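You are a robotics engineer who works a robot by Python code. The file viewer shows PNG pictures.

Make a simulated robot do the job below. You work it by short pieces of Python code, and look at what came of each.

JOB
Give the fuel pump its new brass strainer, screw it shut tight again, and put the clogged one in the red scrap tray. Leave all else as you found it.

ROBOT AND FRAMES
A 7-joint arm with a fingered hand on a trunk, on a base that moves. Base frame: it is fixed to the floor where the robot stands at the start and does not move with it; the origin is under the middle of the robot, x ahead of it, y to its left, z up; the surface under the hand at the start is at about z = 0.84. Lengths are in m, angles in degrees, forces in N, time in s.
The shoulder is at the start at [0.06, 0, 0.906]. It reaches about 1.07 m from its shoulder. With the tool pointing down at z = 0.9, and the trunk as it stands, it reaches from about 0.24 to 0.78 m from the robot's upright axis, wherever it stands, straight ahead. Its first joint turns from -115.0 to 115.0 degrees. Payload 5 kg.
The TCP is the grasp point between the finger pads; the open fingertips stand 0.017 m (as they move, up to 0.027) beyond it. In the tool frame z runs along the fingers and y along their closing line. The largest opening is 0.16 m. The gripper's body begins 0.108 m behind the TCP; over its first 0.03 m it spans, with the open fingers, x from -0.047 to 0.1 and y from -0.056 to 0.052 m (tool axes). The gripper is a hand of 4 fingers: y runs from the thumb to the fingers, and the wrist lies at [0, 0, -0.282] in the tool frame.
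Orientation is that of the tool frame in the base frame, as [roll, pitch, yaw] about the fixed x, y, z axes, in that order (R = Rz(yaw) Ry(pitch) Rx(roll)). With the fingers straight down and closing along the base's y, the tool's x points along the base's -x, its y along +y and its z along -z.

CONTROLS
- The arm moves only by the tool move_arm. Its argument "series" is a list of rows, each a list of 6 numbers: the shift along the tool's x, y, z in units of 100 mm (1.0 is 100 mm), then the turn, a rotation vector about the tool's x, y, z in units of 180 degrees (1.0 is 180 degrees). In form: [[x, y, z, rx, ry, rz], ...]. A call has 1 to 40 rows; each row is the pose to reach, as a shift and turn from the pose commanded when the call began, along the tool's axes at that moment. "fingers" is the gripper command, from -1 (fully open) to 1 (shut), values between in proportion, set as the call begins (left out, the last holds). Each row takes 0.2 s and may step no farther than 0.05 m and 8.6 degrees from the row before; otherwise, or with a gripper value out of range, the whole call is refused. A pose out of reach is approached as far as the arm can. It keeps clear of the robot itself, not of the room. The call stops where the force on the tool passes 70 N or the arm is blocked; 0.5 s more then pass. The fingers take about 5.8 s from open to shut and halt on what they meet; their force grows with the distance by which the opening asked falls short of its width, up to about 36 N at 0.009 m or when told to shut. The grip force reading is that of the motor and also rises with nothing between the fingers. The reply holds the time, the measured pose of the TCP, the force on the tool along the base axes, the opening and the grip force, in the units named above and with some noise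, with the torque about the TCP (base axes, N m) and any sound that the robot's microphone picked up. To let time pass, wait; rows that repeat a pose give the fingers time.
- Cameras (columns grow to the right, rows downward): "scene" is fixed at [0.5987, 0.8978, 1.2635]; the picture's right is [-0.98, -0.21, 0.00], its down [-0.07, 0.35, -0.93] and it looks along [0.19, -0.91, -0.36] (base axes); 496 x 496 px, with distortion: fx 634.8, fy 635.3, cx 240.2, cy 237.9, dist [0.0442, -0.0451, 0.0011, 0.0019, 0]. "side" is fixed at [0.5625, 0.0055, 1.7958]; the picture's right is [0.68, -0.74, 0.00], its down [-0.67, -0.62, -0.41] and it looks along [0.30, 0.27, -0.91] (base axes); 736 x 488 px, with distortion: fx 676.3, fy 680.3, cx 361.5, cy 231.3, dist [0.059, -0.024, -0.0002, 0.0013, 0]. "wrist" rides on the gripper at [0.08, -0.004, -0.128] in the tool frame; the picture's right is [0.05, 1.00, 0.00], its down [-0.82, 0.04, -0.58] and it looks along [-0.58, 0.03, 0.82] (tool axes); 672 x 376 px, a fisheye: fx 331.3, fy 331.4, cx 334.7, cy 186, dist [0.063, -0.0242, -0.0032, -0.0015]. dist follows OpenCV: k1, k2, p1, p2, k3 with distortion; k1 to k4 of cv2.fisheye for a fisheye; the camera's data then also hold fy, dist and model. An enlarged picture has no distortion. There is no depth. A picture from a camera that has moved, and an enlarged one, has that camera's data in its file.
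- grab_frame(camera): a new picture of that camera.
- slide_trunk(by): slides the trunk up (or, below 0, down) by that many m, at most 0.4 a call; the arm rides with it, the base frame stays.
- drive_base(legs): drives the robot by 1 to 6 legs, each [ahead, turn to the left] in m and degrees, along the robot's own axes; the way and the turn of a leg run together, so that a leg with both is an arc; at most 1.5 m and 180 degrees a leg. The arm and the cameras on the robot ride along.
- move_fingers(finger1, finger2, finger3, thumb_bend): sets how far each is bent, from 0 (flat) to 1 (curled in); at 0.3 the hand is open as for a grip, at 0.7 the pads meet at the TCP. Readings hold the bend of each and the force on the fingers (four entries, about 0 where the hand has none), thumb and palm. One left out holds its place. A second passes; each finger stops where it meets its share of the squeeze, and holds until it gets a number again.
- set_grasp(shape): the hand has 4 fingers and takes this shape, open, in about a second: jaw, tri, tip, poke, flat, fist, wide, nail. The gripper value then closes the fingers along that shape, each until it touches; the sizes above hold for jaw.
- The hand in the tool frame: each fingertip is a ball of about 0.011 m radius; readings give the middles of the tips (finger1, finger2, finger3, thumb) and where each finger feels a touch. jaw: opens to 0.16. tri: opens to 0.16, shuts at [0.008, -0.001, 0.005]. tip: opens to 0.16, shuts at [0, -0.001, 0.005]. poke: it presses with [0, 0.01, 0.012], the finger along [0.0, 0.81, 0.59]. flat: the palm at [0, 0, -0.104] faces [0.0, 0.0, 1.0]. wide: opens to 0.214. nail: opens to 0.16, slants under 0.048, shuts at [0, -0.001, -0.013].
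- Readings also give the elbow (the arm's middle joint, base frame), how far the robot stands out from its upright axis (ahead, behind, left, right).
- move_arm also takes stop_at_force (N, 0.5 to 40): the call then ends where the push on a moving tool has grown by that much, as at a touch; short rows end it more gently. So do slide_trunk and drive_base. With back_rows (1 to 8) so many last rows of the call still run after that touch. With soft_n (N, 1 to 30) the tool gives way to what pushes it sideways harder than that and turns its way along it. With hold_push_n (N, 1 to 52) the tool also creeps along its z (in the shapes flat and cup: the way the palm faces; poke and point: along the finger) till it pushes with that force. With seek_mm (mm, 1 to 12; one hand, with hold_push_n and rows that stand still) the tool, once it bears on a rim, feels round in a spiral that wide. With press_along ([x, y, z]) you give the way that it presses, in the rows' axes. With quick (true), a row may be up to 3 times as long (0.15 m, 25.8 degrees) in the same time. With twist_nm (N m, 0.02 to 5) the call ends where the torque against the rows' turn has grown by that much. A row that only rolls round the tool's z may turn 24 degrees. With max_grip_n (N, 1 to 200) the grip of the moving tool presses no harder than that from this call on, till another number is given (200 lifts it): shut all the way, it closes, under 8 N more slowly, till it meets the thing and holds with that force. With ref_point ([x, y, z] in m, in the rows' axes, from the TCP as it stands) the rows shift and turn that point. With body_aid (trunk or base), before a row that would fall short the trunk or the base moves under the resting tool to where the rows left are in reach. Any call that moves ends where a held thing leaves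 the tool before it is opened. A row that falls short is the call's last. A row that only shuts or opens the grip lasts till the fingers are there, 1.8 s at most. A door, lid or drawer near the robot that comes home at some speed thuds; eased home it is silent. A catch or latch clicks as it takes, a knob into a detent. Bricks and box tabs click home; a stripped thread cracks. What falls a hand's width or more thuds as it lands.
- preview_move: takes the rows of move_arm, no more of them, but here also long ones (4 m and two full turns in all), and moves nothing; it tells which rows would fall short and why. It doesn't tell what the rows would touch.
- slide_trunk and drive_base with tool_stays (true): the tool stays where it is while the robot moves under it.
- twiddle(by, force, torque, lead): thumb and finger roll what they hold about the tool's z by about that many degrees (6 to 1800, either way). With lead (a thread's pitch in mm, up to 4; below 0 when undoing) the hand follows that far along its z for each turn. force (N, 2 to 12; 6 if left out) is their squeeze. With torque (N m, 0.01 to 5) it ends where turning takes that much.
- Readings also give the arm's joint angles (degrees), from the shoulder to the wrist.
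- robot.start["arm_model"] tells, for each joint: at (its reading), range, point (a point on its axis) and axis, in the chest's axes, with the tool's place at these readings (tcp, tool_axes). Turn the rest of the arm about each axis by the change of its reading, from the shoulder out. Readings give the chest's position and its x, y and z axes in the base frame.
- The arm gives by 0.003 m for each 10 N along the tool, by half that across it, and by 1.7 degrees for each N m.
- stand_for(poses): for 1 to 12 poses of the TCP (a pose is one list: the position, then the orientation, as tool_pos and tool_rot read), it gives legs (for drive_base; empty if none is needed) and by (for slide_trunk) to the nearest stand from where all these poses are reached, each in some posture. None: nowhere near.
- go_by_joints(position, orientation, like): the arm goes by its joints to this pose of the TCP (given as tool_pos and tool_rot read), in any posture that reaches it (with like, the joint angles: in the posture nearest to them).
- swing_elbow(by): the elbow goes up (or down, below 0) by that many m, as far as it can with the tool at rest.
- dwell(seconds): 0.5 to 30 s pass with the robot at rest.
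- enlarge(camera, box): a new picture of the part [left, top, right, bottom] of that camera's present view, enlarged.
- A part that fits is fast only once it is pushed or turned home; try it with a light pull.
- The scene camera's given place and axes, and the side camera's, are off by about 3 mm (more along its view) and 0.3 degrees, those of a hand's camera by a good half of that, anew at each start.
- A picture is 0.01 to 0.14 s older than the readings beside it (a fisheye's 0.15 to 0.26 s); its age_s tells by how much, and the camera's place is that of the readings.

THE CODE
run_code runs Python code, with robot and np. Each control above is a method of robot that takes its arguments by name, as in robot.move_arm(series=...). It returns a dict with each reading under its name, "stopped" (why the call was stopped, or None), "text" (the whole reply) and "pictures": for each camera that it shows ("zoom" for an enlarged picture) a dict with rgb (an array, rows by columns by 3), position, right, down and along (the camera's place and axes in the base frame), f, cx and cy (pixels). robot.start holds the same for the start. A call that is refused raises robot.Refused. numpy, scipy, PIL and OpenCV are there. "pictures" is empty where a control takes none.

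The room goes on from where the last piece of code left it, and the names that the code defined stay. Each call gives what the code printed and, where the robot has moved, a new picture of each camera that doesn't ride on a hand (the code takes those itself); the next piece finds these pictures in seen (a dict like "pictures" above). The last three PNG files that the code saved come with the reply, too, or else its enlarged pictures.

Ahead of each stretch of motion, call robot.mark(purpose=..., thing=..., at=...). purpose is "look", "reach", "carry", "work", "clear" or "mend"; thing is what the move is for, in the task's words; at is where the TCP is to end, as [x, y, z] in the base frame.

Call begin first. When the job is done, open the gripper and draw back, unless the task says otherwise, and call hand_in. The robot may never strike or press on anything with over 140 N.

Request:
begin()

```text
The code runs in /workdir/runs/start0.
t: 0.0
tool_pos: [0.6086, -0.1348, 1.1366]
tool_rot: [179.9, 0.0, 180.0]
contact_force: [0.1, 0.6, -0.5]
wrist_torque: [0.01, -0.02, 0.02]
opening: 0.16
finger_force: 0.1
shape: jaw
bend: [0.3, 0.3, 0.3, 0.3]
finger forces: [0.0, 0.0, 0.1, 0.0, 0.0, 0.0]
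fingertips: [[0.0298, 0.09, 0.007], [0.0, 0.0903, 0.0067], [-0.0294, 0.0898, 0.007], [0.0005, -0.0919, 0.0041]]
joint angles: [19.8, 28.9, 13.7, 38.1, -69.1, 150.1, -162.6]
elbow: [0.2734, -0.0645, 1.2258]
trunk travel left (down, up): [-0.515, 0.475]
robot x, y, heading: [0.0023, 0.0007, -0.1]
stands out: [0.67, 0.302, 0.345, 0.345]
chest position: [0.001, -0.0001, 0.906]
chest axes: [[1.0, 0.0, -0.0001], [0.0, 1.0, 0.0], [0.0001, 0.0, 1.0]]
at 0 s; pictures: scene, side
```

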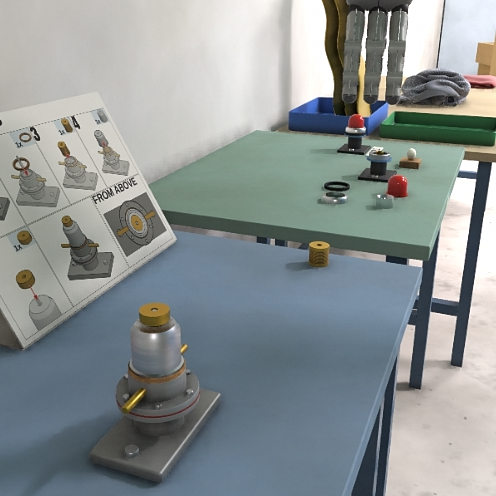

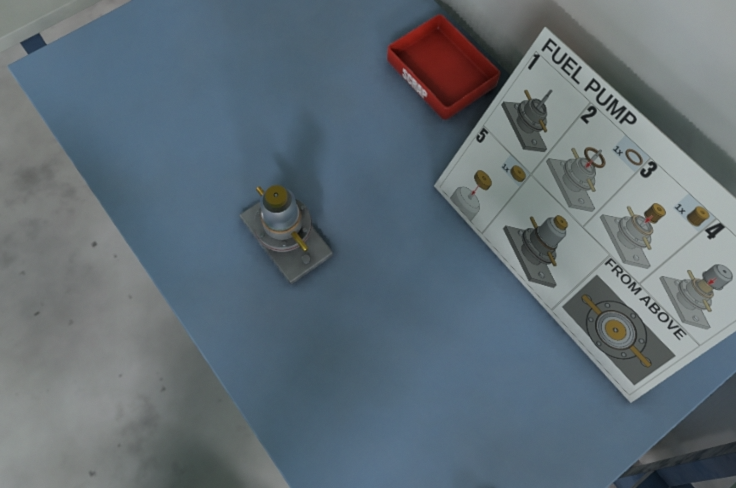

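```python
from PIL import Image
import cv2
print(robot.start.keys())
for k,v in robot.start.items():
    if k not in('pictures',): print(k, v)
def save(p,name): Image.fromarray(p['rgb']).save(name)
r=robot.enlarge(camera='side',box=[430,20,736,410]); save(r['pictures']['zoom'],'a.png')
print({k:v for k,v in r['pictures']['zoom'].items() if k!='rgb'}, r['pictures']['zoom']['rgb'].shape)
r=robot.enlarge(camera='side',box=[225,170,345,290]); save(r['pictures']['zoom'],'b.png'); zs=r['pictures']['zoom']
r=robot.enlarge(camera='scene',box=[70,290,260,490]); save(r['pictures']['zoom'],'c.png'); zc=r['pictures']['zoom']
```

```text
dict_keys(['stopped', 'text', 't', 'tool_pos', 'tool_rot', 'contact_force', 'wrist_torque', 'opening', 'finger_force', 'shape', 'bend', 'finger forces', 'fingertips', 'joint angles', 'elbow', 'trunk travel left (down, up)', 'robot x, y, heading', 'stands out', 'chest position', 'chest axes', 'pictures', 'arm_model'])
stopped None
text t: 0.0
tool_pos: [0.6086, -0.1348, 1.1366]
tool_rot: [179.9, 0.0, 180.0]
contact_force: [0.1, 0.6, -0.5]
wrist_torque: [0.01, -0.02, 0.02]
opening: 0.16
finger_force: 0.1
shape: jaw
bend: [0.3, 0.3, 0.3, 0.3]
finger forces: [0.0, 0.0, 0.1, 0.0, 0.0, 0.0]
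fingertips: [[0.0298, 0.09, 0.007], [0.0, 0.0903, 0.0067], [-0.0294, 0.0898, 0.007], [0.0005, -0.0919, 0.0041]]
joint angles: [19.8, 28.9, 13.7, 38.1, -69.1, 150.1, -162.6]
elbow: [0.2734, -0.0645, 1.2258]
trunk travel left (down, up): [-0.515, 0.475]
robot x, y, heading: [0.0023, 0.0007, -0.1]
stands out: [0.67, 0.302, 0.345, 0.345]
chest position: [0.001, -0.0001, 0.906]
chest axes: [[1.0, 0.0, -0.0001], [0.0, 1.0, 0.0], [0.0001, 0.0, 1.0]]
t 0.0
tool_pos [0.6086, -0.1348, 1.1366]
tool_rot [179.9, 0.0, 180.0]
contact_force [0.1, 0.6, -0.5]
wrist_torque [0.01, -0.02, 0.02]
opening 0.16
finger_force 0.1
shape jaw
bend [0.3, 0.3, 0.3, 0.3]
finger forces [0.0, 0.0, 0.1, 0.0, 0.0, 0.0]
fingertips [[0.0298, 0.09, 0.007], [0.0, 0.0903, 0.0067], [-0.0294, 0.0898, 0.007], [0.0005, -0.0919, 0.0041]]
joint angles [19.8, 28.9, 13.7, 38.1, -69.1, 150.1, -162.6]
elbow [0.2734, -0.0645, 1.2258]
trunk travel left (down, up) [-0.515, 0.475]
robot x, y, heading [0.0023, 0.0007, -0.1]
stands out [0.67, 0.302, 0.345, 0.345]
chest position [0.001, -0.0001, 0.906]
chest axes [[1.0, 0.0, -0.0001], [0.0, 1.0, 0.0], [0.0001, 0.0, 1.0]]
arm_model {'at': [19.85, 28.87, 13.7, 38.06, -69.11, 150.1, -162.57], 'range': [[-112.0, 112.0], [-18.0, 155.0], [-147.0, 147.0], [2.0, 147.0], [-164.0, 164.0], [-164.0, 164.0], [-172.0, 172.0]], 'point': [[0.0599, 0.0, -0.0999], [0.0599, 0.0, 0.0001], [0.1126, -0.019, 0.1017], [0.2704, -0.066, 0.3203], [0.3673, -0.0893, 0.4067], [0.6081, -0.1347, 0.5137], [0.6081, -0.1348, 0.4437]], 'axis': [[0.0001, 0.0, -1.0], [0.3395, 0.9406, 0.0], [0.454, -0.1639, 0.8758], [0.1347, 0.9843, 0.1144], [0.9005, -0.1698, 0.4004], [0.8265, 0.2587, -0.4999], [0.0005, -0.0006, -1.0]], 'slides': [False, False, False, False, False, False, False], 'tcp': [0.6082, -0.1349, 0.232], 'tool_axes':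 [[-1.0, 0.0005, -0.0005], [0.0005, 1.0, -0.0006], [0.0005, -0.0006, -1.0]]}
{'position': array([0.5625, 0.0055, 1.7958]), 'right': array([ 0.6777, -0.7354,  0.    ]), 'down': array([-0.6721, -0.6194, -0.4056]), 'along': array([ 0.2983,  0.2749, -0.914 ]), 'f': 853.1, 'cx': 247.3, 'cy': 263.3, 'age_s': 0.076} (486, 736, 3)
at 0 s; pictures: a.png, b.png, c.png
```

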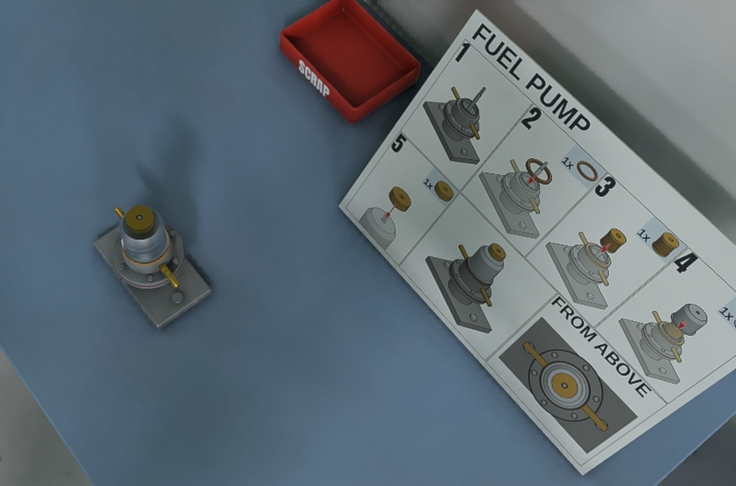

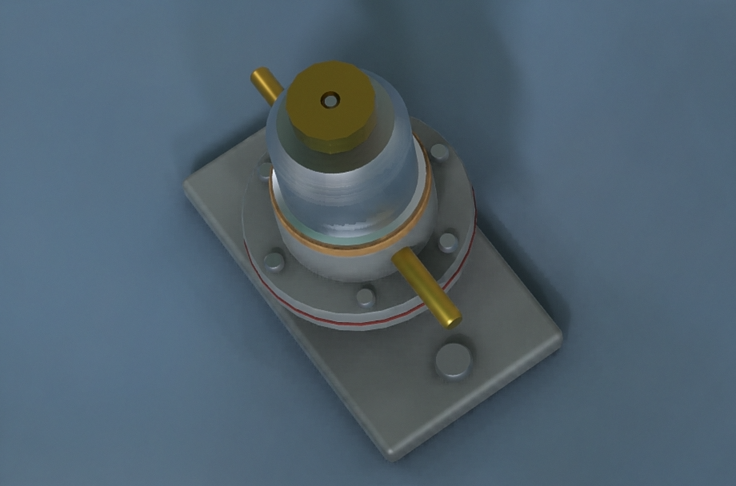

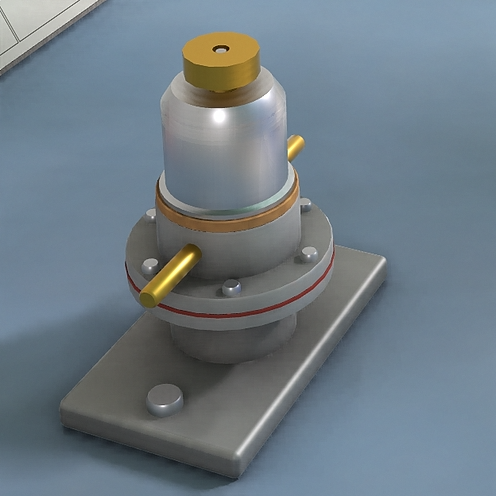

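```python
def zoom(cam,box,name=None):
    r=robot.enlarge(camera=cam,box=box); p=r['pictures']['zoom']
    if name: save(p,name)
    return p
zoom('side',[490,70,670,220],'a.png');zoom('side',[590,180,736,340],'b.png');zoom('side',[435,150,595,290],'c.png')
```

```text
at 0 s; pictures: a.png, b.png, c.png
```

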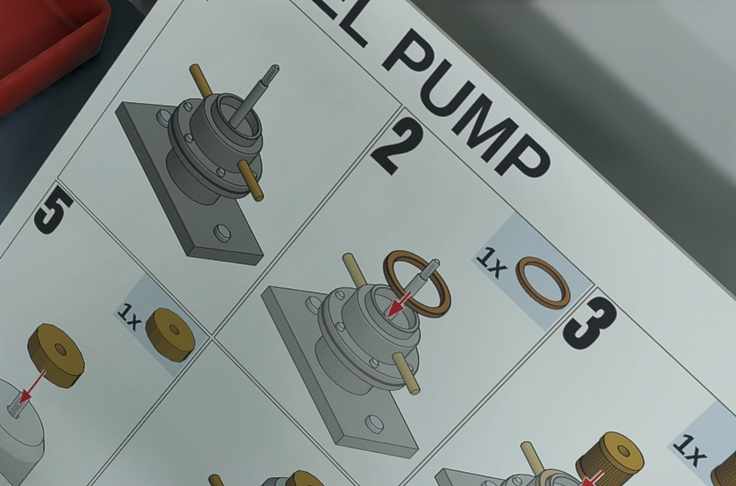

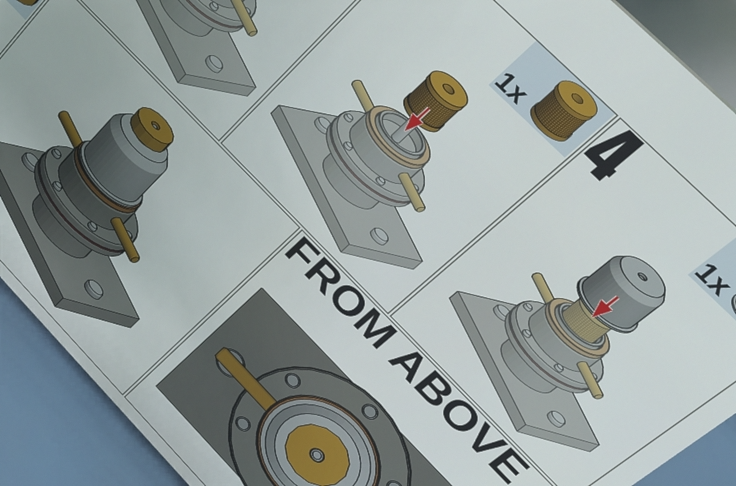

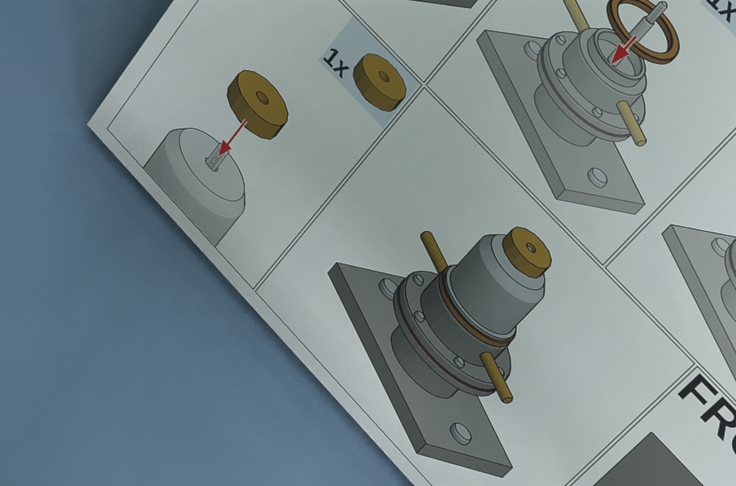

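```python
zoom('scene',[0,100,135,235],'a.png');zoom('scene',[0,200,130,340],'b.png');zn=zoom('scene',[290,225,350,285],'c.png')
```

```text
at 0 s; pictures: a.png, b.png, c.png
```

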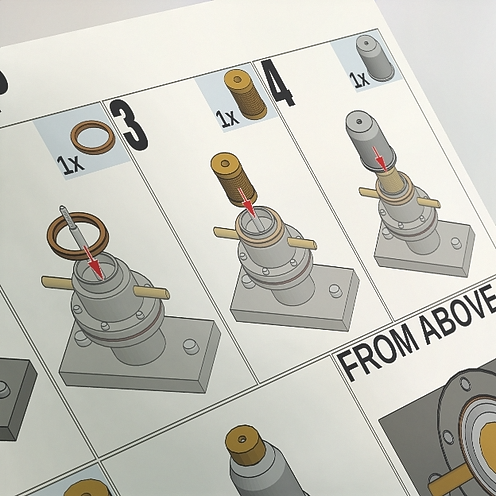

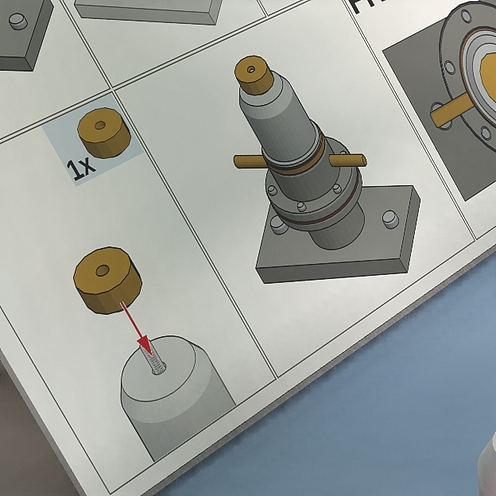

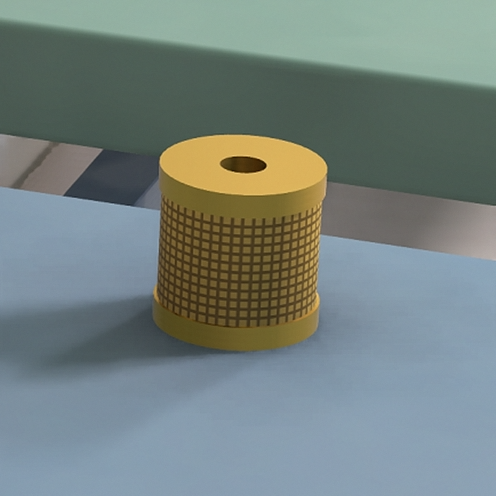

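```python
def ray(p,u,v):
    if 'dist' in p and p.get('dist') is not None:
        K=np.array([[p['f'],0,p['cx']],[0,p.get('fy',p['f']),p['cy']],[0,0,1.]])
        pt=np.array([[[u,v]]],float)
        if 'fish' in str(p.get('model','')):
            x,y=cv2.fisheye.undistortPoints(pt,K,np.array(p['dist'],float))[0,0]
        else:
            x,y=cv2.undistortPoints(pt,K,np.array(p['dist'],float))[0,0]
    else:
        x=(u-p['cx'])/p['f']; y=(v-p['cy'])/p.get('fy',p['f'])
    d=np.array(p['right'])*x+np.array(p['down'])*y+np.array(p['along'])
    return np.array(p['position'],float), d/np.linalg.norm(d)
def tri(*rs):
    A=np.zeros((3,3));b=np.zeros(3)
    for o,d in rs:
        M=np.eye(3)-np.outer(d,d);A+=M;b+=M@o
    X=np.linalg.solve(A,b)
    return X,[np.linalg.norm(np.cross(X-o,d)) for o,d in rs]
def onz(p,u,v,z):
    o,d=ray(p,u,v); return o+d*(z-o[2])/d[2]
def proj(p,X):
    X=np.atleast_2d(np.array(X,float))-p['position']
    c=np.stack([X@p['right'],X@p['down'],X@p['along']],1)
    if 'dist' in p and p.get('dist') is not None:
        K=np.array([[p['f'],0,p['cx']],[0,p.get('fy',p['f']),p['cy']],[0,0,1.]])
        if 'fish' in str(p.get('model','')):
            return cv2.fisheye.projectPoints(c[None],np.zeros(3),np.zeros(3),K,np.array(p['dist'],float))[0][0]
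        return cv2.projectPoints(c,np.zeros(3),np.zeros(3),K,np.array(p['dist'],float))[0][:,0]
    return np.stack([p['cx']+p['f']*c[:,0]/c[:,2],p['cy']+p.get('fy',p['f'])*c[:,1]/c[:,2]],1)
np.set_printoptions(precision=4,suppress=True)
print('nut top',tri(ray(zs,330.5,100),ray(zc,221,48.5)))
print('bolt',tri(ray(zs,453,358),ray(zc,335,255)))
print('pipe end',tri(ray(zs,258,73),ray(zc,149,299)))
print('pipe end2',tri(ray(zs,454,321),ray(zc,298,141)))
print('corner',tri(ray(zs,186,185),ray(zc,239,458)))
print('corner',tri(ray(zs,392,453),ray(zc,385,259)))
zs2=zoom('side',[250,180,310,240],'a.png'); zc2=zoom('scene',[115,295,200,380],'b.png'); zt=zoom('side',[380,5,510,125],'c.png')
for p in (zs2,zc2,zt): print({k:v for k,v in p.items() if k!='rgb'})
print({k:v for k,v in robot.start['pictures']['scene'].items() if k!='rgb'})
```

```text
nut top (array([0.7931, 0.3744, 0.9771]), [np.float64(0.002394331403068982), np.float64(0.002394331403068835)])
bolt (array([0.7746, 0.3196, 0.8513]), [np.float64(0.007038564936359527), np.float64(0.007038564936359804)])
pipe end (array([0.8038, 0.4353, 0.9025]), [np.float64(0.0024404537990023478), np.float64(0.0024404537990025143)])
pipe end2 (array([0.7825, 0.3139, 0.9023]), [np.float64(0.002342069845199627), np.float64(0.00234206984519938)])
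corner (array([0.7671, 0.4477, 0.846 ]), [np.float64(0.0024759424685651), np.float64(0.002475942468565086)])
corner (array([0.7438, 0.3132, 0.8462]), [np.float64(0.002455690889574015), np.float64(0.0024556908895737974)])
{'position': array([0.5625, 0.0055, 1.7958]), 'right': array([ 0.6777, -0.7354,  0.    ]), 'down': array([-0.6721, -0.6194, -0.4056]), 'along': array([ 0.2983,  0.2749, -0.914 ]), 'f': 5517.4, 'cx': 1032.2, 'cy': 415.5, 'age_s': 0.076}
{'position': array([0.5987, 0.8978, 1.2635]), 'right': array([-0.9781, -0.2082,  0.    ]), 'down': array([-0.0744,  0.3494, -0.934 ]), 'along': array([ 0.1944, -0.9136, -0.3572]), 'f': 3708.2, 'cx': 730.6, 'cy': -331.8, 'age_s': 0.117}
{'position': array([0.5625, 0.0055, 1.7958]), 'right': array([ 0.6777, -0.7354,  0.    ]), 'down': array([-0.6721, -0.6194, -0.4056]), 'along': array([ 0.2983,  0.2749, -0.914 ]), 'f': 2780.3, 'cx': 26.7, 'cy': 918.7, 'age_s': 0.076}
{'position': array([0.5987, 0.8978, 1.2635]), 'right': array([-0.9781, -0.2082,  0.    ]), 'down': array([-0.0744,  0.3494, -0.934 ]), 'along': array([ 0.1944, -0.9136, -0.3572]), 'f': 634.8, 'cx': 240.2, 'cy': 237.9, 'fy': 635.3, 'dist': array([ 0.0442, -0.0451,  0.0011,  0.0019,  0.    ]), 'model': 'radial', 'age_s': 0.117}
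at 0 s; pictures: a.png, b.png, c.png
```

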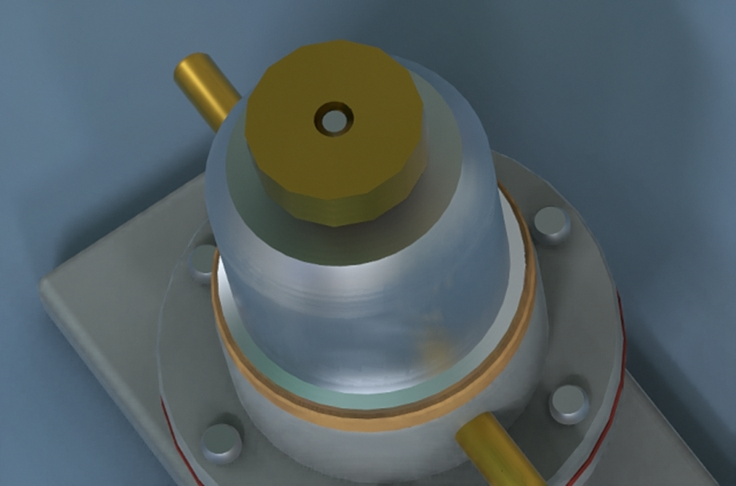

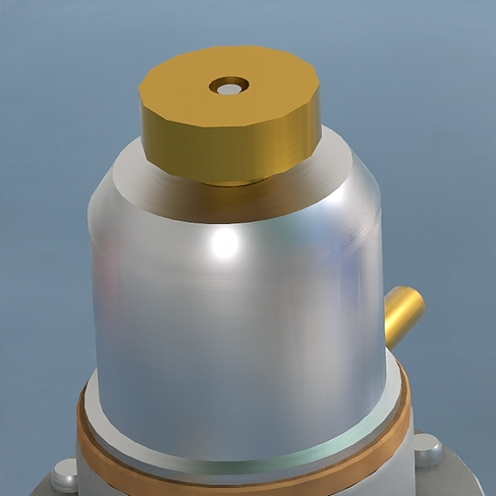

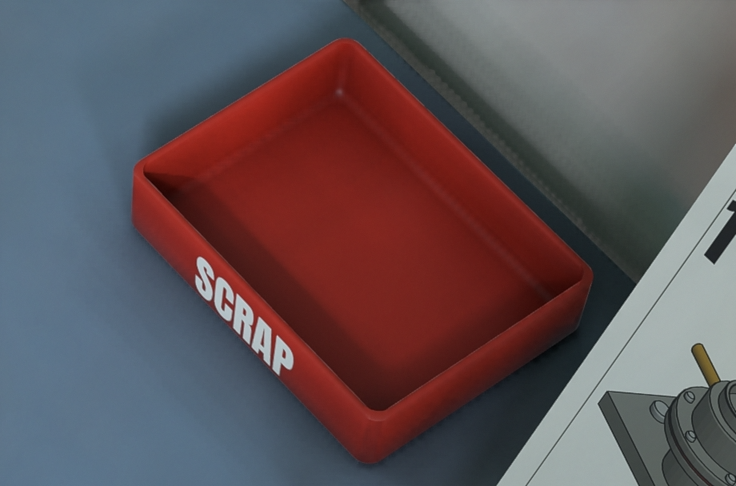

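```python
S0=robot.start['pictures']['side']; C0=robot.start['pictures']['scene']
print('plate bottom corner', tri(ray(zs,186,194),ray(zc,239,479)), tri(ray(zs,392,461),ray(zc,383,281)))
zt0=0.835
for n,(u,v) in dict(tl=(9,66),front=(290,487),right1=(610,487),right2=(735,375),back=(440,0),boardL=(435,186),boardR=(630,402)).items(): print(n,onz(S0,u,v,zt0))
for n,(u,v) in dict(corner=(421,268),front=(352,495),right=(180,232),boardR=(176,241),boardL=(22,348)).items(): print('sc',n,onz(C0,u,v,zt0))
print('board top L',onz(S0,546,27,1.0), 'board top R from scene', ray(C0,97,92))
print('boardR tri',tri(ray(S0,630,402),ray(C0,176,239)))
print('num 4',tri(ray(S0,714,231),ray(C0,77,120)),'num 3',tri(ray(S0,649,170),ray(C0,35,135)))
for n,(u,v) in dict(a=(133,225),b=(368,463),c=(580,328)).items(): print('tray bottom',n,onz(zt,u,v,zt0))
for z in (0.865,0.875):
  for n,(u,v) in dict(a=(134,168),b=(375,422),c=(593,275),d=(345,38)).items(): print('tray top',z,n,onz(zt,u,v,z))
print('strainer',onz(zn,236,319,zt0),onz(zn,236,319,0.84), zn['f'])
X=onz(zn,236,319,zt0); dep=(X-zn['position'])@zn['along']; print('dia',166/zn['f']*dep, proj(zn,[X+[0,0,h] for h in(0.03,0.032,0.034,0.036)]))
N=np.array([0.7931,0.3744,0.9771]); dep=(N-zc2['position'])@zc2['along']; print('mm/px',1000*dep/zc2['f'])
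dep=(N-zs2['position'])@zs2['along']; print('mm/px',1000*dep/zs2['f'])
r=robot.grab_frame(camera='wrist'); w=r['pictures']['wrist']; save(w,'a.png'); print({k:v for k,v in w.items() if k!='rgb'})
```

```text
plate bottom corner (array([0.7667, 0.449 , 0.8373]), [np.float64(0.0028313536975495637), np.float64(0.0028313536975494652)]) (array([0.7441, 0.3146, 0.8353]), [np.float64(0.0028864163324181465), np.float64(0.0028864163324181825)])
tl [0.6929 0.9475 0.835 ]
front [0.5412 0.1148 0.835 ]
right1 [ 0.8284 -0.1936  0.835 ]
right2 [ 1.0689 -0.2371  0.835 ]
back [1.3081 0.4992 0.835 ]
boardL [1.0137 0.2614 0.835 ]
boardR [ 0.9387 -0.1525  0.835 ]
sc corner [ 0.5065 -0.1235  0.835 ]
sc front [0.5952 0.4237 0.835 ]
sc right [ 0.9526 -0.2052  0.835 ]
sc boardR [ 0.9457 -0.1574  0.835 ]
sc boardL [1.0258 0.2511 0.835 ]
board top L [1.2457 0.2669 1.    ] board top R from scene (array([0.5987, 0.8978, 1.2635]), array([ 0.411 , -0.9014, -0.1363]))
boardR tri (array([ 0.9401, -0.1511,  0.8406]), [np.float64(0.0034283068279832452), np.float64(0.003428306827983095)])
num 4 (array([ 1.0796, -0.0753,  1.0686]), [np.float64(0.0023674379975821363), np.float64(0.002367437997581757)]) num 3 (array([1.1018, 0.0238, 1.0628]), [np.float64(0.0020849455501929727), np.float64(0.002084945550192999)])
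tray bottom a [1.144  0.4799 0.835 ]
tray bottom b [1.1199 0.3299 0.835 ]
tray bottom c [1.231  0.3074 0.835 ]
tray top 0.865 a [1.1479 0.4842 0.865 ]
tray top 0.865 b [1.1191 0.3301 0.865 ]
tray top 0.865 c [1.2343 0.3103 0.865 ]
tray top 0.865 d [1.2602 0.464  0.865 ]
tray top 0.875 a [1.1416 0.4791 0.875 ]
tray top 0.875 b [1.1132 0.3266 0.875 ]
tray top 0.875 c [1.2271 0.307  0.875 ]
tray top 0.875 d [1.2527 0.459  0.875 ]
strainer [ 0.6757 -0.1061  0.835 ] [ 0.6748 -0.0944  0.84  ] 5257.2
dia 0.03426580025882933 [[242.8097 183.7506]
 [243.245  174.6559]
 [243.6808 165.5491]
 [244.1172 156.4301]]
mm/px 0.16673094223612536
mm/px 0.16647159712908255
{'position': array([ 0.5284, -0.1375,  1.2666]), 'right': array([-0.0498,  0.9988, -0.001 ]), 'down': array([0.8149, 0.0413, 0.5781]), 'along': array([ 0.5774,  0.028 , -0.816 ]), 'f': 331.3, 'cx': 334.7, 'cy': 186.0, 'fy': 331.4, 'dist': array([ 0.063 , -0.0242, -0.0032, -0.0015]), 'model': 'fisheye', 'age_s': 0.228}
at 0 s; pictures: a.png
```

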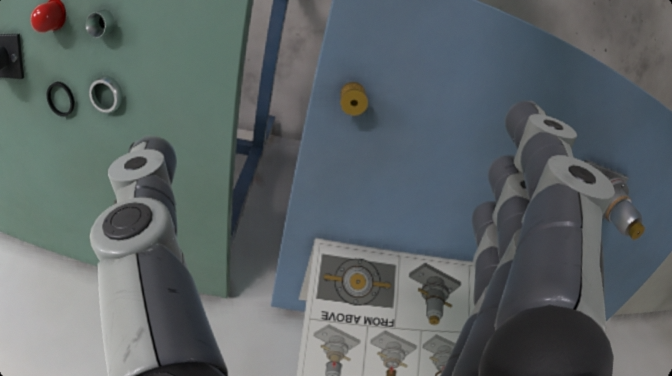

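```python
zw0=zoom('wrist',[324,75,384,125],'a.png'); print({k:v for k,v in zw0.items() if k!='rgb'})
zw1=zoom('wrist',[590,160,660,250],'b.png'); print({k:v for k,v in zw1.items() if k!='rgb'})
print(robot.stand_for(poses=[[0.793,0.374,0.97,180,0,180],[0.675,-0.1,0.86,180,0,180]]))
print(robot.stand_for(poses=[[0.793,0.374,0.97,180,0,180],[1.18,0.4,0.87,180,0,180]]))
```

```text
{'position': array([ 0.5284, -0.1375,  1.2666]), 'right': array([-0.0498,  0.9988, -0.001 ]), 'down': array([0.8149, 0.0413, 0.5781]), 'along': array([ 0.5774,  0.028 , -0.816 ]), 'f': 2506.8, 'cx': 184.1, 'cy': 1004.5, 'age_s': 0.228}
{'position': array([ 0.5284, -0.1375,  1.2666]), 'right': array([-0.0498,  0.9988, -0.001 ]), 'down': array([0.8149, 0.0413, 0.5781]), 'along': array([ 0.5774,  0.028 , -0.816 ]), 'f': 1367.4, 'cx': -1276.3, 'cy': 221.0, 'age_s': 0.228}
{'stopped': None, 'text': 'legs: [[0.0, 33.7], [0.2704, 0.0], [0.0, -33.7]]\nby: 0.1', 'legs': [[0.0, 33.7], [0.2704, 0.0], [0.0, -33.7]], 'by': 0.1, 'pictures': {}}
{'stopped': None, 'text': 'legs: [[0.0, 48.8], [0.7973, 0.0], [0.0, -48.8]]\nby: 0.2', 'legs': [[0.0, 48.8], [0.7973, 0.0], [0.0, -48.8]], 'by': 0.2, 'pictures': {}}
at 0 s; pictures: scene, side, a.png, b.png
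```

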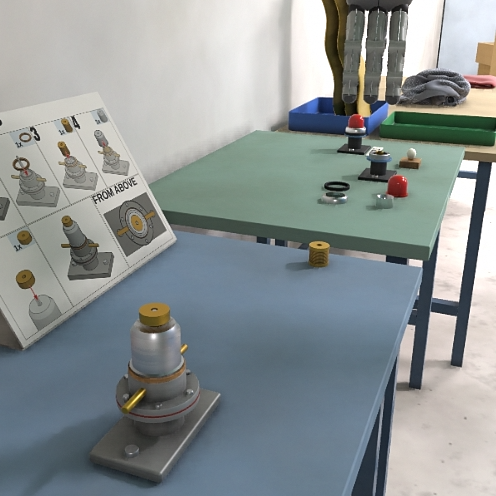

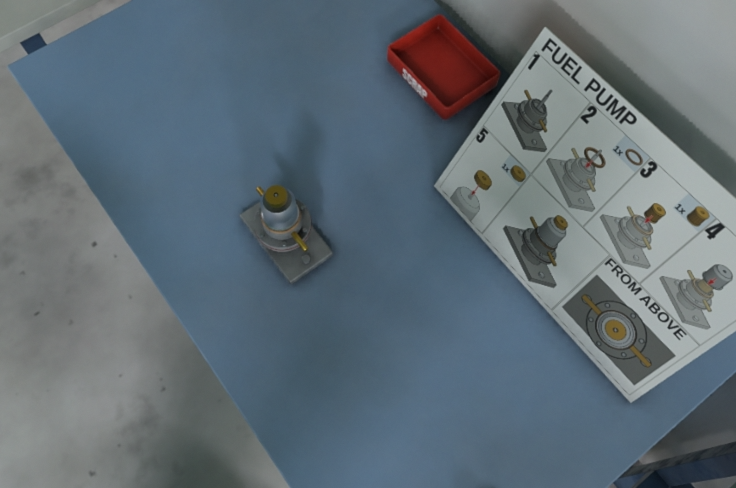

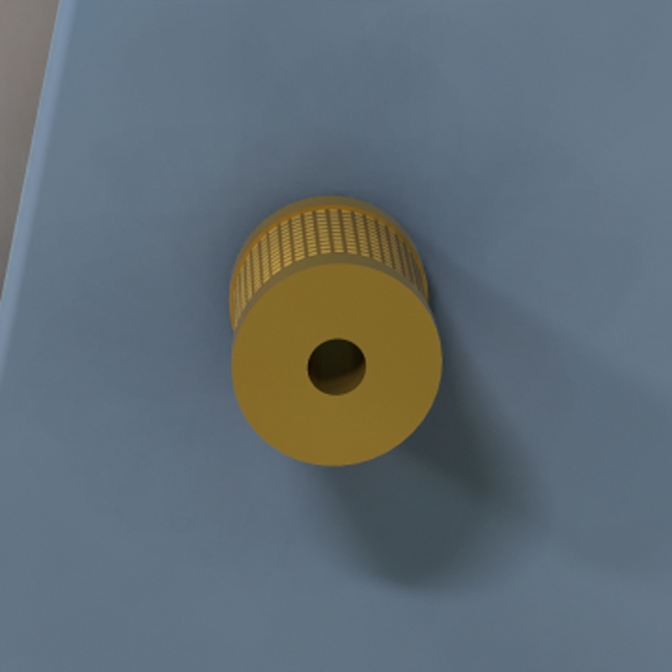

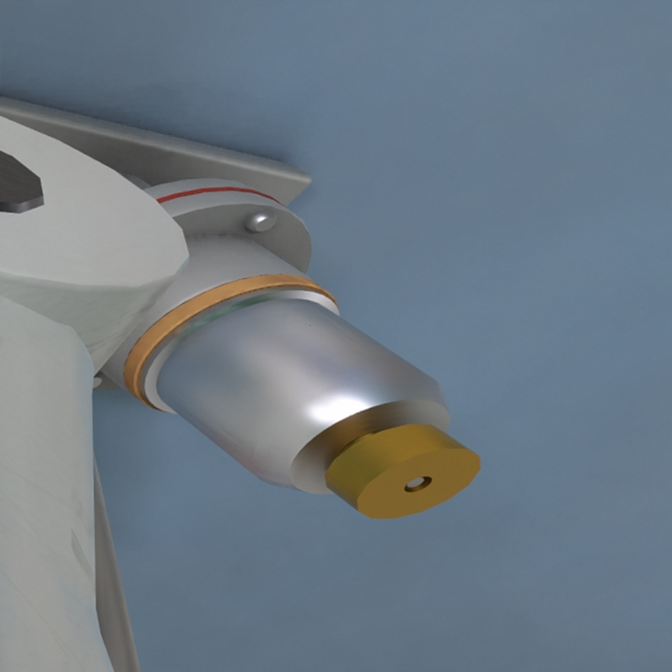

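```python
from scipy.spatial.transform import Rotation as Rot
from scipy.optimize import least_squares
print('strainer top',tri(ray(zw0,336.5,366.5),ray(zn,243,164)))
print('nut 3',tri(ray(zs2,334,119),ray(zc2,229.5,85),ray(zw1,418,484)))
print('nut w+side',tri(ray(zs2,334,119),ray(zw1,418,484)),'w+scene',tri(ray(zc2,229.5,85),ray(zw1,418,484)))
def circ(c,r,n=90):
    t=np.linspace(0,2*np.pi,n); return np.array(c)+np.stack([r*np.cos(t),r*np.sin(t),0*t],1)
def overlay(p,circles,name,s=2,pts=()):
    im=cv2.resize(p['rgb'],None,fx=s,fy=s,interpolation=cv2.INTER_CUBIC).copy()
    for c,r in circles:
        for u,v in proj(p,circ(c,r)): cv2.circle(im,(int(round((u+.5)*s-.5)),int(round((v+.5)*s-.5))),1,(255,0,0),-1)
    for X in pts:
        u,v=proj(p,X)[0]; cv2.drawMarker(im,(int(round((u+.5)*s-.5)),int(round((v+.5)*s-.5))),(0,255,0),0,12,1)
    Image.fromarray(im).save(name)
Nc=onz(zc2,229.5,85,0.9771+0.0005); Ns=onz(zs2,334,119,0.9771); print(Nc,Ns)
prof=[(0,0.015),(-0.010,0.015),(-0.0155,0.0198),(-0.0245,0.0243),(-0.060,0.027),(-0.063,0.0285)]
overlay(zc2,[(Nc+[0,0,h],r) for h,r in prof],'a.png')
overlay(zs2,[(Ns+[0,0,h],r) for h,r in prof],'b.png')
zoom('scene',[330,240,496,496],'c.png')
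AM=robot.start['arm_model']
def fk(q):
    R=np.eye(3);t=np.zeros(3);P=[]
    for i in range(7):
        a=np.array(AM['axis'][i]);a=a/np.linalg.norm(a);p=np.array(AM['point'][i])
        P.append(R@p+t)
        Ri=Rot.from_rotvec(a*np.radians(q[i]-AM['at'][i])).as_matrix()
        t=t+R@(p-Ri@p);R=R@Ri
    return R@np.array(AM['tcp'])+t, R@np.array(AM['tool_axes']).T, np.array(P)
rng=np.array(AM['range'])
def ik(pos,Rt,base,zc,q0):
    Rb=Rot.from_euler('z',base[2],degrees=True).as_matrix()
    p=Rb.T@(np.array(pos)-[base[0],base[1],zc]);Rl=Rb.T@Rt
    def f(q):
        x,R,_=fk(q); return np.r_[(x-p)*1000,Rot.from_matrix(R@Rl.T).as_rotvec()*300,(q-q0)*0.01]
    s=least_squares(f,np.clip(q0,rng[:,0]+.1,rng[:,1]-.1),bounds=(rng[:,0],rng[:,1]))
    return s.x.round(0),round(np.linalg.norm(s.fun[:6]),2)
def Rdown(yaw=0,tilt=0):
    # yaw about base z from the start attitude; tilt>0 points the fingers ahead
    return Rot.from_euler('z',yaw,degrees=True).as_matrix()@Rot.from_euler('y',-tilt,degrees=True).as_matrix()@np.diag([-1.,1,-1])
q0=np.array(AM['at'])
for zc_ in (1.05,1.15,1.25):
  for yaw in (-45,-20,0,30):
    b=(0.19,0.24,10)
    print(zc_,yaw,ik([.793,.374,.978],Rdown(yaw),b,zc_,q0),ik([.675,-.1,.86],Rdown(yaw-30),b,zc_,q0))
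  print('  tray',ik([1.175,.395,.87],Rdown(9,45),b,zc_,q0),ik([1.175,.395,.87],Rdown(9,55),b,zc_,q0))
```

```text
strainer top (array([ 0.6774, -0.1053,  0.8704]), [np.float64(0.0018219225387122778), np.float64(0.001821922538712095)])
nut 3 (array([0.7947, 0.3742, 0.9798]), [np.float64(0.004685797189084014), np.float64(0.0020642062249885637), np.float64(0.005006834136607307)])
nut w+side (array([0.7911, 0.3676, 0.9873]), [np.float64(0.0035652805202764227), np.float64(0.003565280520276242)]) w+scene (array([0.7971, 0.3758, 0.9803]), [np.float64(0.0028594174471402055), np.float64(0.0028594174471403945)])
[0.7955 0.3744 0.9776] [0.7907 0.3737 0.9771]
1.05 -45 (array([  5.,  23.,  10.,  93., -26.,  76., -50.]), np.float64(0.01)) (array([ 39.,  30., -13., 101.,  -7.,  58., -77.]), np.float64(0.01))
1.05 -20 (array([  9.,  23.,  16.,  93., -28.,  77., -74.]), np.float64(0.01)) (array([ 45.,  30.,  -5., 101., -12.,  58., -98.]), np.float64(0.01))
1.05 0 (array([ 12.,  24.,  20.,  93., -30.,  77., -92.]), np.float64(0.01)) (array([  50.,   30.,    1.,  101.,  -16.,   58., -115.]), np.float64(0.01))
1.05 30 (array([  17.,   25.,   26.,   93.,  -34.,   77., -120.]), np.float64(0.01)) (array([  57.,   30.,   10.,  101.,  -22.,   58., -140.]), np.float64(0.01))
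  tray (array([ 11.,  65.,  24.,  51., -48.,  28., -75.]), np.float64(0.01)) (array([  1.,  60.,   0.,  63.,  -3.,   3., -89.]), np.float64(0.01))
1.15 -45 (array([  2.,  29.,   6.,  99., -20.,  61., -46.]), np.float64(0.01)) (array([ 38.,  40., -14., 102.,   3.,  46., -78.]), np.float64(0.01))
1.15 -20 (array([  8.,  30.,  14.,  99., -25.,  62., -67.]), np.float64(0.01)) (array([ 46.,  39.,  -4., 102.,  -8.,  45., -94.]), np.float64(0.01))
1.15 0 (array([ 12.,  30.,  20.,  99., -29.,  62., -85.]), np.float64(0.01)) (array([  53.,   39.,    4.,  102.,  -16.,   45., -108.]), np.float64(0.01))
1.15 30 (array([  19.,   32.,   29.,   99.,  -35.,   63., -110.]), np.float64(0.01)) (array([  62.,   40.,   16.,  102.,  -28.,   46., -129.]), np.float64(0.01))
  tray (array([  7.,  72.,  14.,  49., -36.,  18., -75.]), np.float64(0.01)) (array([  2.,  70.,   2.,  60.,   8.,  -5., -97.]), np.float64(0.01))
1.25 -45 (array([ -3.,  38.,  -0., 101., -12.,  48., -45.]), np.float64(0.01)) (array([ 40.,  51., -13., 100.,  10.,  36., -79.]), np.float64(0.01))
1.25 -20 (array([  5.,  39.,  10., 101., -22.,  48., -62.]), np.float64(0.01)) (array([ 48.,  51.,  -2., 100.,  -6.,  34., -90.]), np.float64(0.01))
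1.25 0 (array([ 11.,  40.,  18., 101., -30.,  49., -77.]), np.float64(0.01)) (array([  55.,   51.,    7.,  100.,  -19.,   34., -100.]), np.float64(0.01))
1.25 30 (array([ 21.,  42.,  31., 101., -43.,  52., -99.]), np.float64(0.01)) (array([  64.,   53.,   19.,  100.,  -38.,   37., -117.]), np.float64(0.01))
  tray (array([  5.,  84.,  11.,  40., -31.,  14., -76.]), np.float64(0.01)) (array([   3.,   82.,    5.,   50.,   13.,   -8., -103.]), np.float64(0.01))
at 0 s; pictures: a.png, b.png, c.png
```

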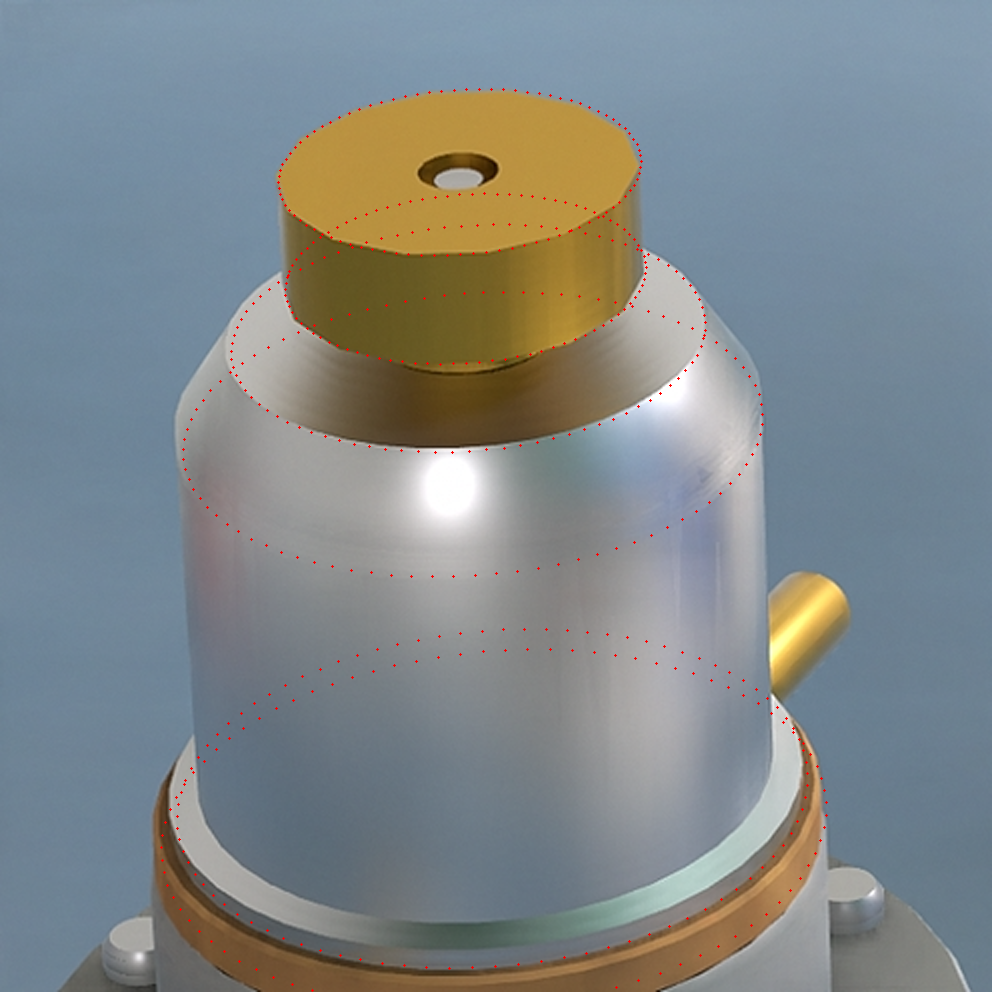

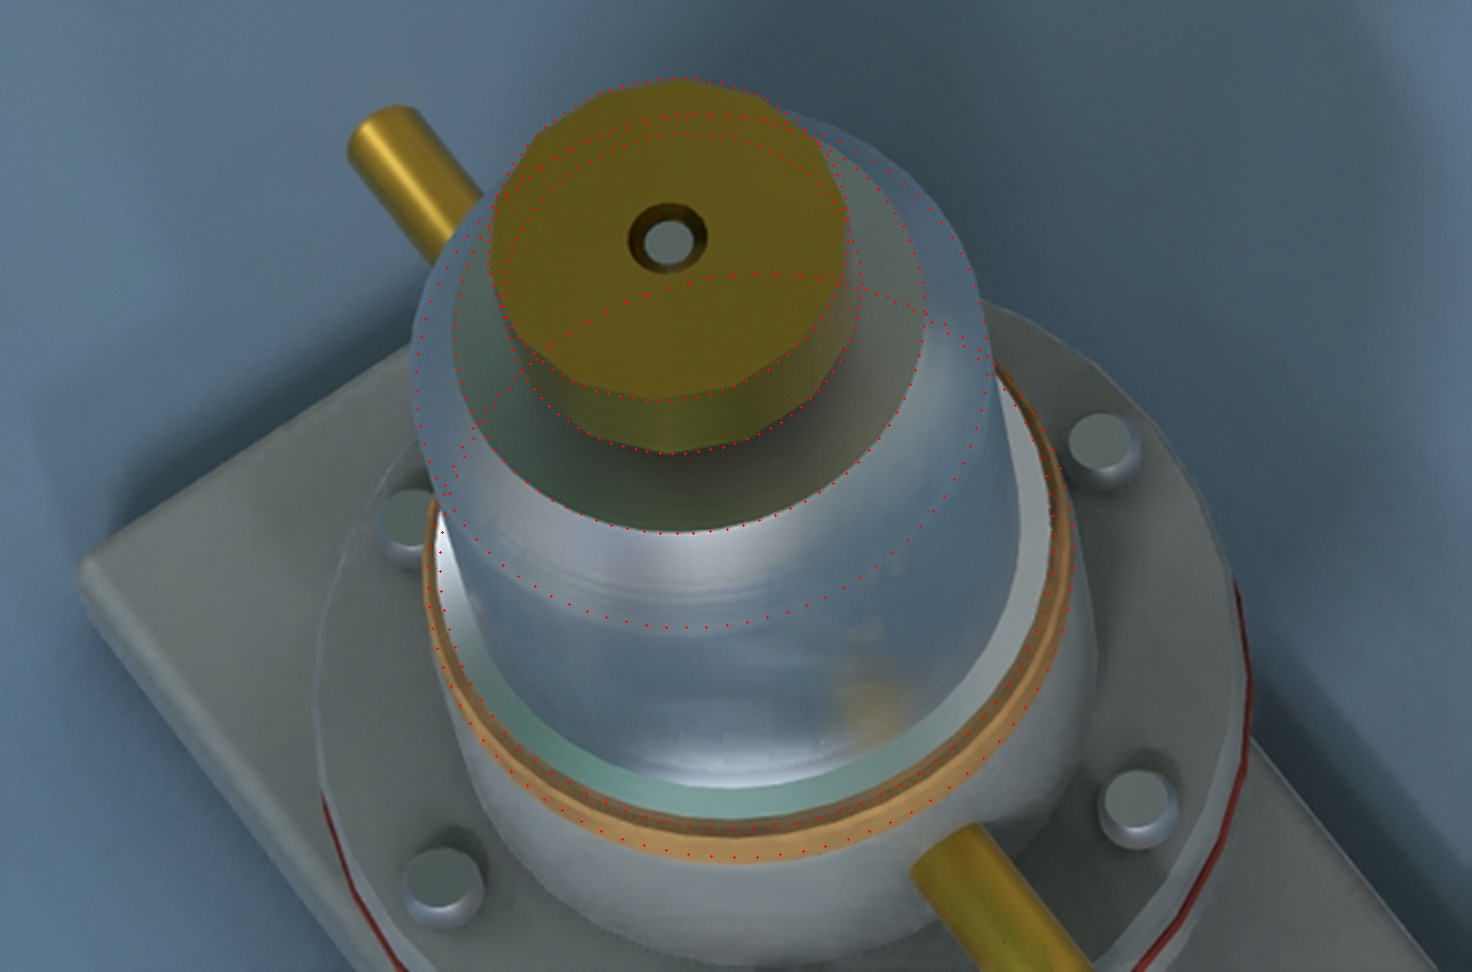

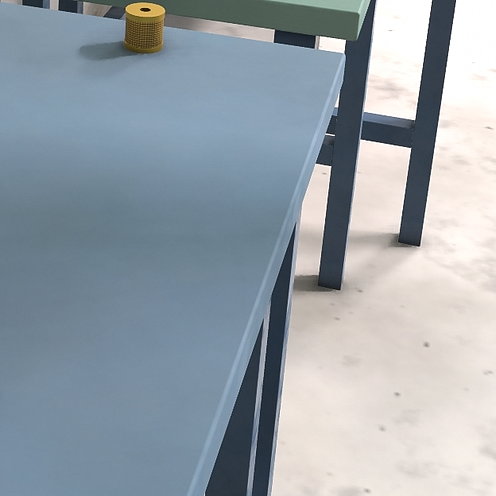

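```python
b=(0.165,0.23,24)
for zc_ in (0.906,1.0):
  for yaw in (-45,-20,0):
    print(zc_,yaw,ik([.793,.374,.978],Rdown(yaw),b,zc_,q0),ik([.793,.374,1.07],Rdown(yaw),b,zc_,q0),ik([.675,-.1,.86],Rdown(yaw),b,zc_,q0))
  print('  tray',ik([1.175,.395,.87],Rdown(9,45),b,zc_,q0),ik([1.175,.395,.87],Rdown(9,55),b,zc_,q0),ik([1.16,.395,.93],Rdown(9,50),b,zc_,q0))
r=robot.grab_frame(camera='wrist'); print(r.keys(), r['text'])
print(np.array([robot.grab_frame(camera='wrist')['pictures']['wrist']['position'] for i in range(5)]))
print(np.array([robot.grab_frame(camera='wrist')['pictures']['wrist']['along'] for i in range(5)]))
```

```text
0.906 -45 (array([ 16.,  24.,   5.,  70., -35., 104., -65.]), np.float64(0.01)) (array([ 16.,  27.,   6.,  52., -48., 127., -77.]), np.float64(0.01)) (array([  54.,   25.,  -10.,   86.,  -19.,   82., -110.]), np.float64(0.01))
0.906 -20 (array([ 19.,  24.,  10.,  70., -37., 105., -88.]), np.float64(0.01)) (array([  18.,   27.,   11.,   52.,  -50.,  127., -101.]), np.float64(0.01)) (array([  58.,   24.,   -5.,   86.,  -21.,   82., -133.]), np.float64(0.01))
0.906 0 (array([  21.,   24.,   14.,   70.,  -38.,  105., -108.]), np.float64(0.01)) (array([  20.,   27.,   14.,   52.,  -52.,  127., -120.]), np.float64(0.0)) (array([  61.,   24.,   -1.,   86.,  -23.,   82., -152.]), np.float64(0.0))
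  tray (array([  20.,   71.,   33.,   15.,  -50.,   59., -102.]), np.float64(0.02)) (array([ 25.,  58.,  23.,  48., -41.,  27., -79.]), np.float64(0.01)) (array([ 26.,  58.,  31.,  38., -47.,  46., -90.]), np.float64(0.01))
1.0 -45 (array([ 15.,  25.,   4.,  82., -27.,  87., -57.]), np.float64(0.01)) (array([ 16.,  24.,   5.,  70., -35., 104., -64.]), np.float64(0.01)) (array([  55.,   30.,   -9.,   93.,  -13.,   68., -106.]), np.float64(0.01))
1.0 -20 (array([ 19.,  25.,   9.,  82., -30.,  87., -81.]), np.float64(0.01)) (array([ 19.,  24.,  10.,  70., -37., 104., -88.]), np.float64(0.01)) (array([  60.,   29.,   -3.,   93.,  -17.,   68., -128.]), np.float64(0.01))
1.0 0 (array([  22.,   25.,   13.,   82.,  -31.,   87., -100.]), np.float64(0.01)) (array([  21.,   24.,   14.,   70.,  -38.,  104., -107.]), np.float64(0.01)) (array([  64.,   29.,    3.,   93.,  -20.,   68., -145.]), np.float64(0.01))
  tray (array([ 24.,  70.,  31.,  34., -49.,  42., -89.]), np.float64(0.01)) (array([ 20.,  62.,   9.,  52., -24.,  14., -81.]), np.float64(0.01)) (array([ 26.,  59.,  25.,  49., -44.,  31., -80.]), np.float64(0.01))
dict_keys(['stopped', 'text', 'taken', 'pictures']) taken
[[ 0.5284 -0.1375  1.2666]
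 [ 0.5284 -0.1375  1.2666]
 [ 0.5284 -0.1375  1.2666]
 [ 0.5284 -0.1375  1.2666]
 [ 0.5284 -0.1375  1.2666]]
[[ 0.5774  0.028  -0.816 ]
 [ 0.5774  0.028  -0.816 ]
 [ 0.5774  0.028  -0.816 ]
 [ 0.5774  0.028  -0.816 ]
 [ 0.5774  0.028  -0.816 ]]
at 0 s; pictures: none, as the robot has not moved
```

```python
def show(r,keys=('t','stopped','tool_pos','tool_rot','contact_force','wrist_torque','opening','finger_force','finger forces','fingertips','joint angles')):
    print(r['text'])
robot.mark(purpose='reach',thing='nut of the fuel pump',at=[0.775,0.355,1.137])
r=robot.drive_base(legs=[[0,55],[0.283,0],[0,-31]]); show(r)
w=robot.grab_frame(camera='wrist')['pictures']['wrist']; save(w,'a.png')
```

```text
t: 6.0
tool_pos: [0.7731, 0.3618, 1.138]
tool_rot: [180.0, 0.0, -155.7]
contact_force: [-0.1, 0.6, -0.3]
wrist_torque: [0.02, -0.01, 0.0]
opening: 0.16
finger_force: 0.1
shape: jaw
bend: [0.3, 0.3, 0.3, 0.3]
finger forces: [0.1, 0.0, 0.1, 0.0, 0.1, 0.0]
fingertips: [[0.0301, 0.0903, 0.0058], [-0.0008, 0.0904, 0.0062], [-0.03, 0.0895, 0.006], [0.0005, -0.0919, 0.0041]]
joint angles: [19.7, 29.0, 13.5, 37.7, -69.4, 150.5, -163.0]
elbow: [0.437, 0.2841, 1.2253]
trunk travel left (down, up): [-0.515, 0.475]
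robot x, y, heading: [0.1635, 0.2332, 24.2]
stands out: [0.67, 0.302, 0.345, 0.345]
chest position: [0.1618, 0.2336, 0.9065]
chest axes: [[0.9112, 0.412, -0.0001], [-0.412, 0.9112, -0.0001], [0.0, 0.0001, 1.0]]
at 6 s; pictures: scene, side, a.png
```

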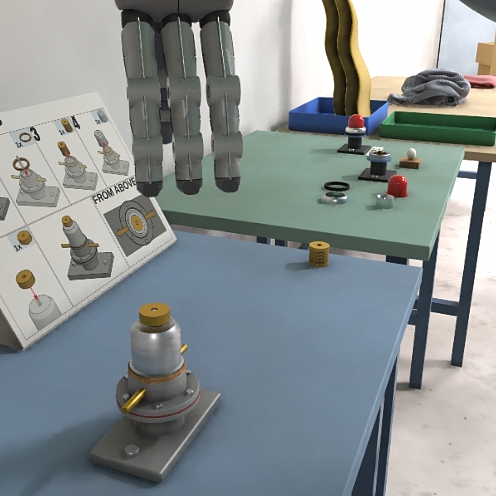

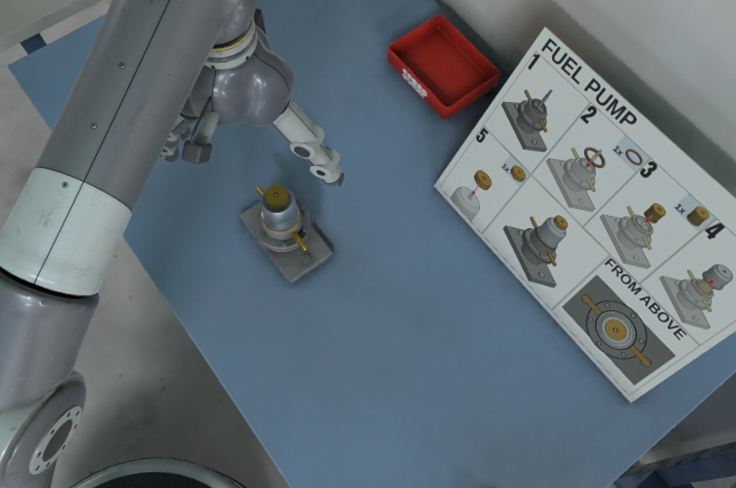

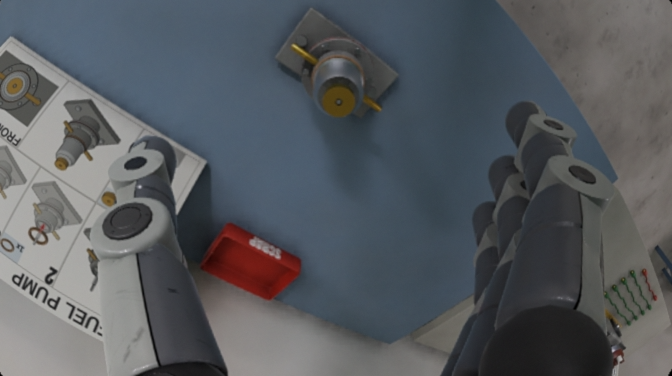

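```python
LOG=[]
def pose(r): return np.array(r['tool_pos'],float), Rot.from_euler('xyz',r['tool_rot'],degrees=True).as_matrix()
def zoomat(cam,X,half,name=None):
    p=robot.grab_frame(camera=cam)['pictures'][cam]
    u,v=proj(p,X)[0]; H,W=p['rgb'].shape[:2]
    u=int(round(np.clip(u,half,W-half)));v=int(round(np.clip(v,half,H-half)))
    return zoom(cam,[u-half,v-half,u+half,v+half],name)
last=r
N=np.array([0.794,0.374,0.979])
z1=zoomat('wrist',N,30,'a.png'); LOG.append((last,z1))
ztw=zoom('wrist',[190,210,310,310],'c.png')
last=robot.set_grasp(shape='tip'); show(last)
z2=zoomat('wrist',N,30,'b.png'); LOG.append((last,z2))
for z in (z1,z2): print({k:v for k,v in z.items() if k!='rgb'})
```

```text
t: 6.9
tool_pos: [0.773, 0.3622, 1.1381]
tool_rot: [180.0, 0.0, -155.6]
contact_force: [0.2, -0.7, 0.4]
wrist_torque: [-0.02, 0.0, -0.01]
opening: 0.16
finger_force: 0.0
shape: tip
bend: [0.02, 0.3, 0.03, 0.27]
finger forces: [0.0, 0.0, 0.0, 0.1, 0.0, 0.0]
fingertips: [[0.0308, 0.1227, -0.0134], [-0.0008, 0.0904, 0.0062], [-0.0302, 0.1229, -0.0137], [0.0001, -0.0928, 0.0037]]
joint angles: [19.7, 29.0, 13.5, 37.7, -69.4, 150.5, -163.0]
elbow: [0.4375, 0.2874, 1.2238]
trunk travel left (down, up): [-0.515, 0.475]
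robot x, y, heading: [0.1635, 0.2332, 24.3]
stands out: [0.67, 0.302, 0.345, 0.345]
chest position: [0.1618, 0.2335, 0.9065]
chest axes: [[0.9107, 0.4131, -0.0001], [-0.4131, 0.9107, 0.0], [0.0001, 0.0, 1.0]]
{'position': array([0.7014, 0.3262, 1.2654]), 'right': array([-0.4583,  0.8888, -0.0002]), 'down': array([0.7256, 0.3743, 0.5773]), 'along': array([ 0.5132,  0.2644, -0.8166]), 'f': 2506.8, 'cx': 333.0, 'cy': 1028.6, 'age_s': 0.245}
{'position': array([0.7013, 0.3265, 1.2654]), 'right': array([-0.4591,  0.8884, -0.0006]), 'down': array([0.7252, 0.3752, 0.5772]), 'along': array([ 0.5131,  0.2646, -0.8166]), 'f': 2506.8, 'cx': 341.4, 'cy': 1028.6, 'age_s': 0.241}
at 7 s; pictures: scene, side, a.png, c.png, b.png
```

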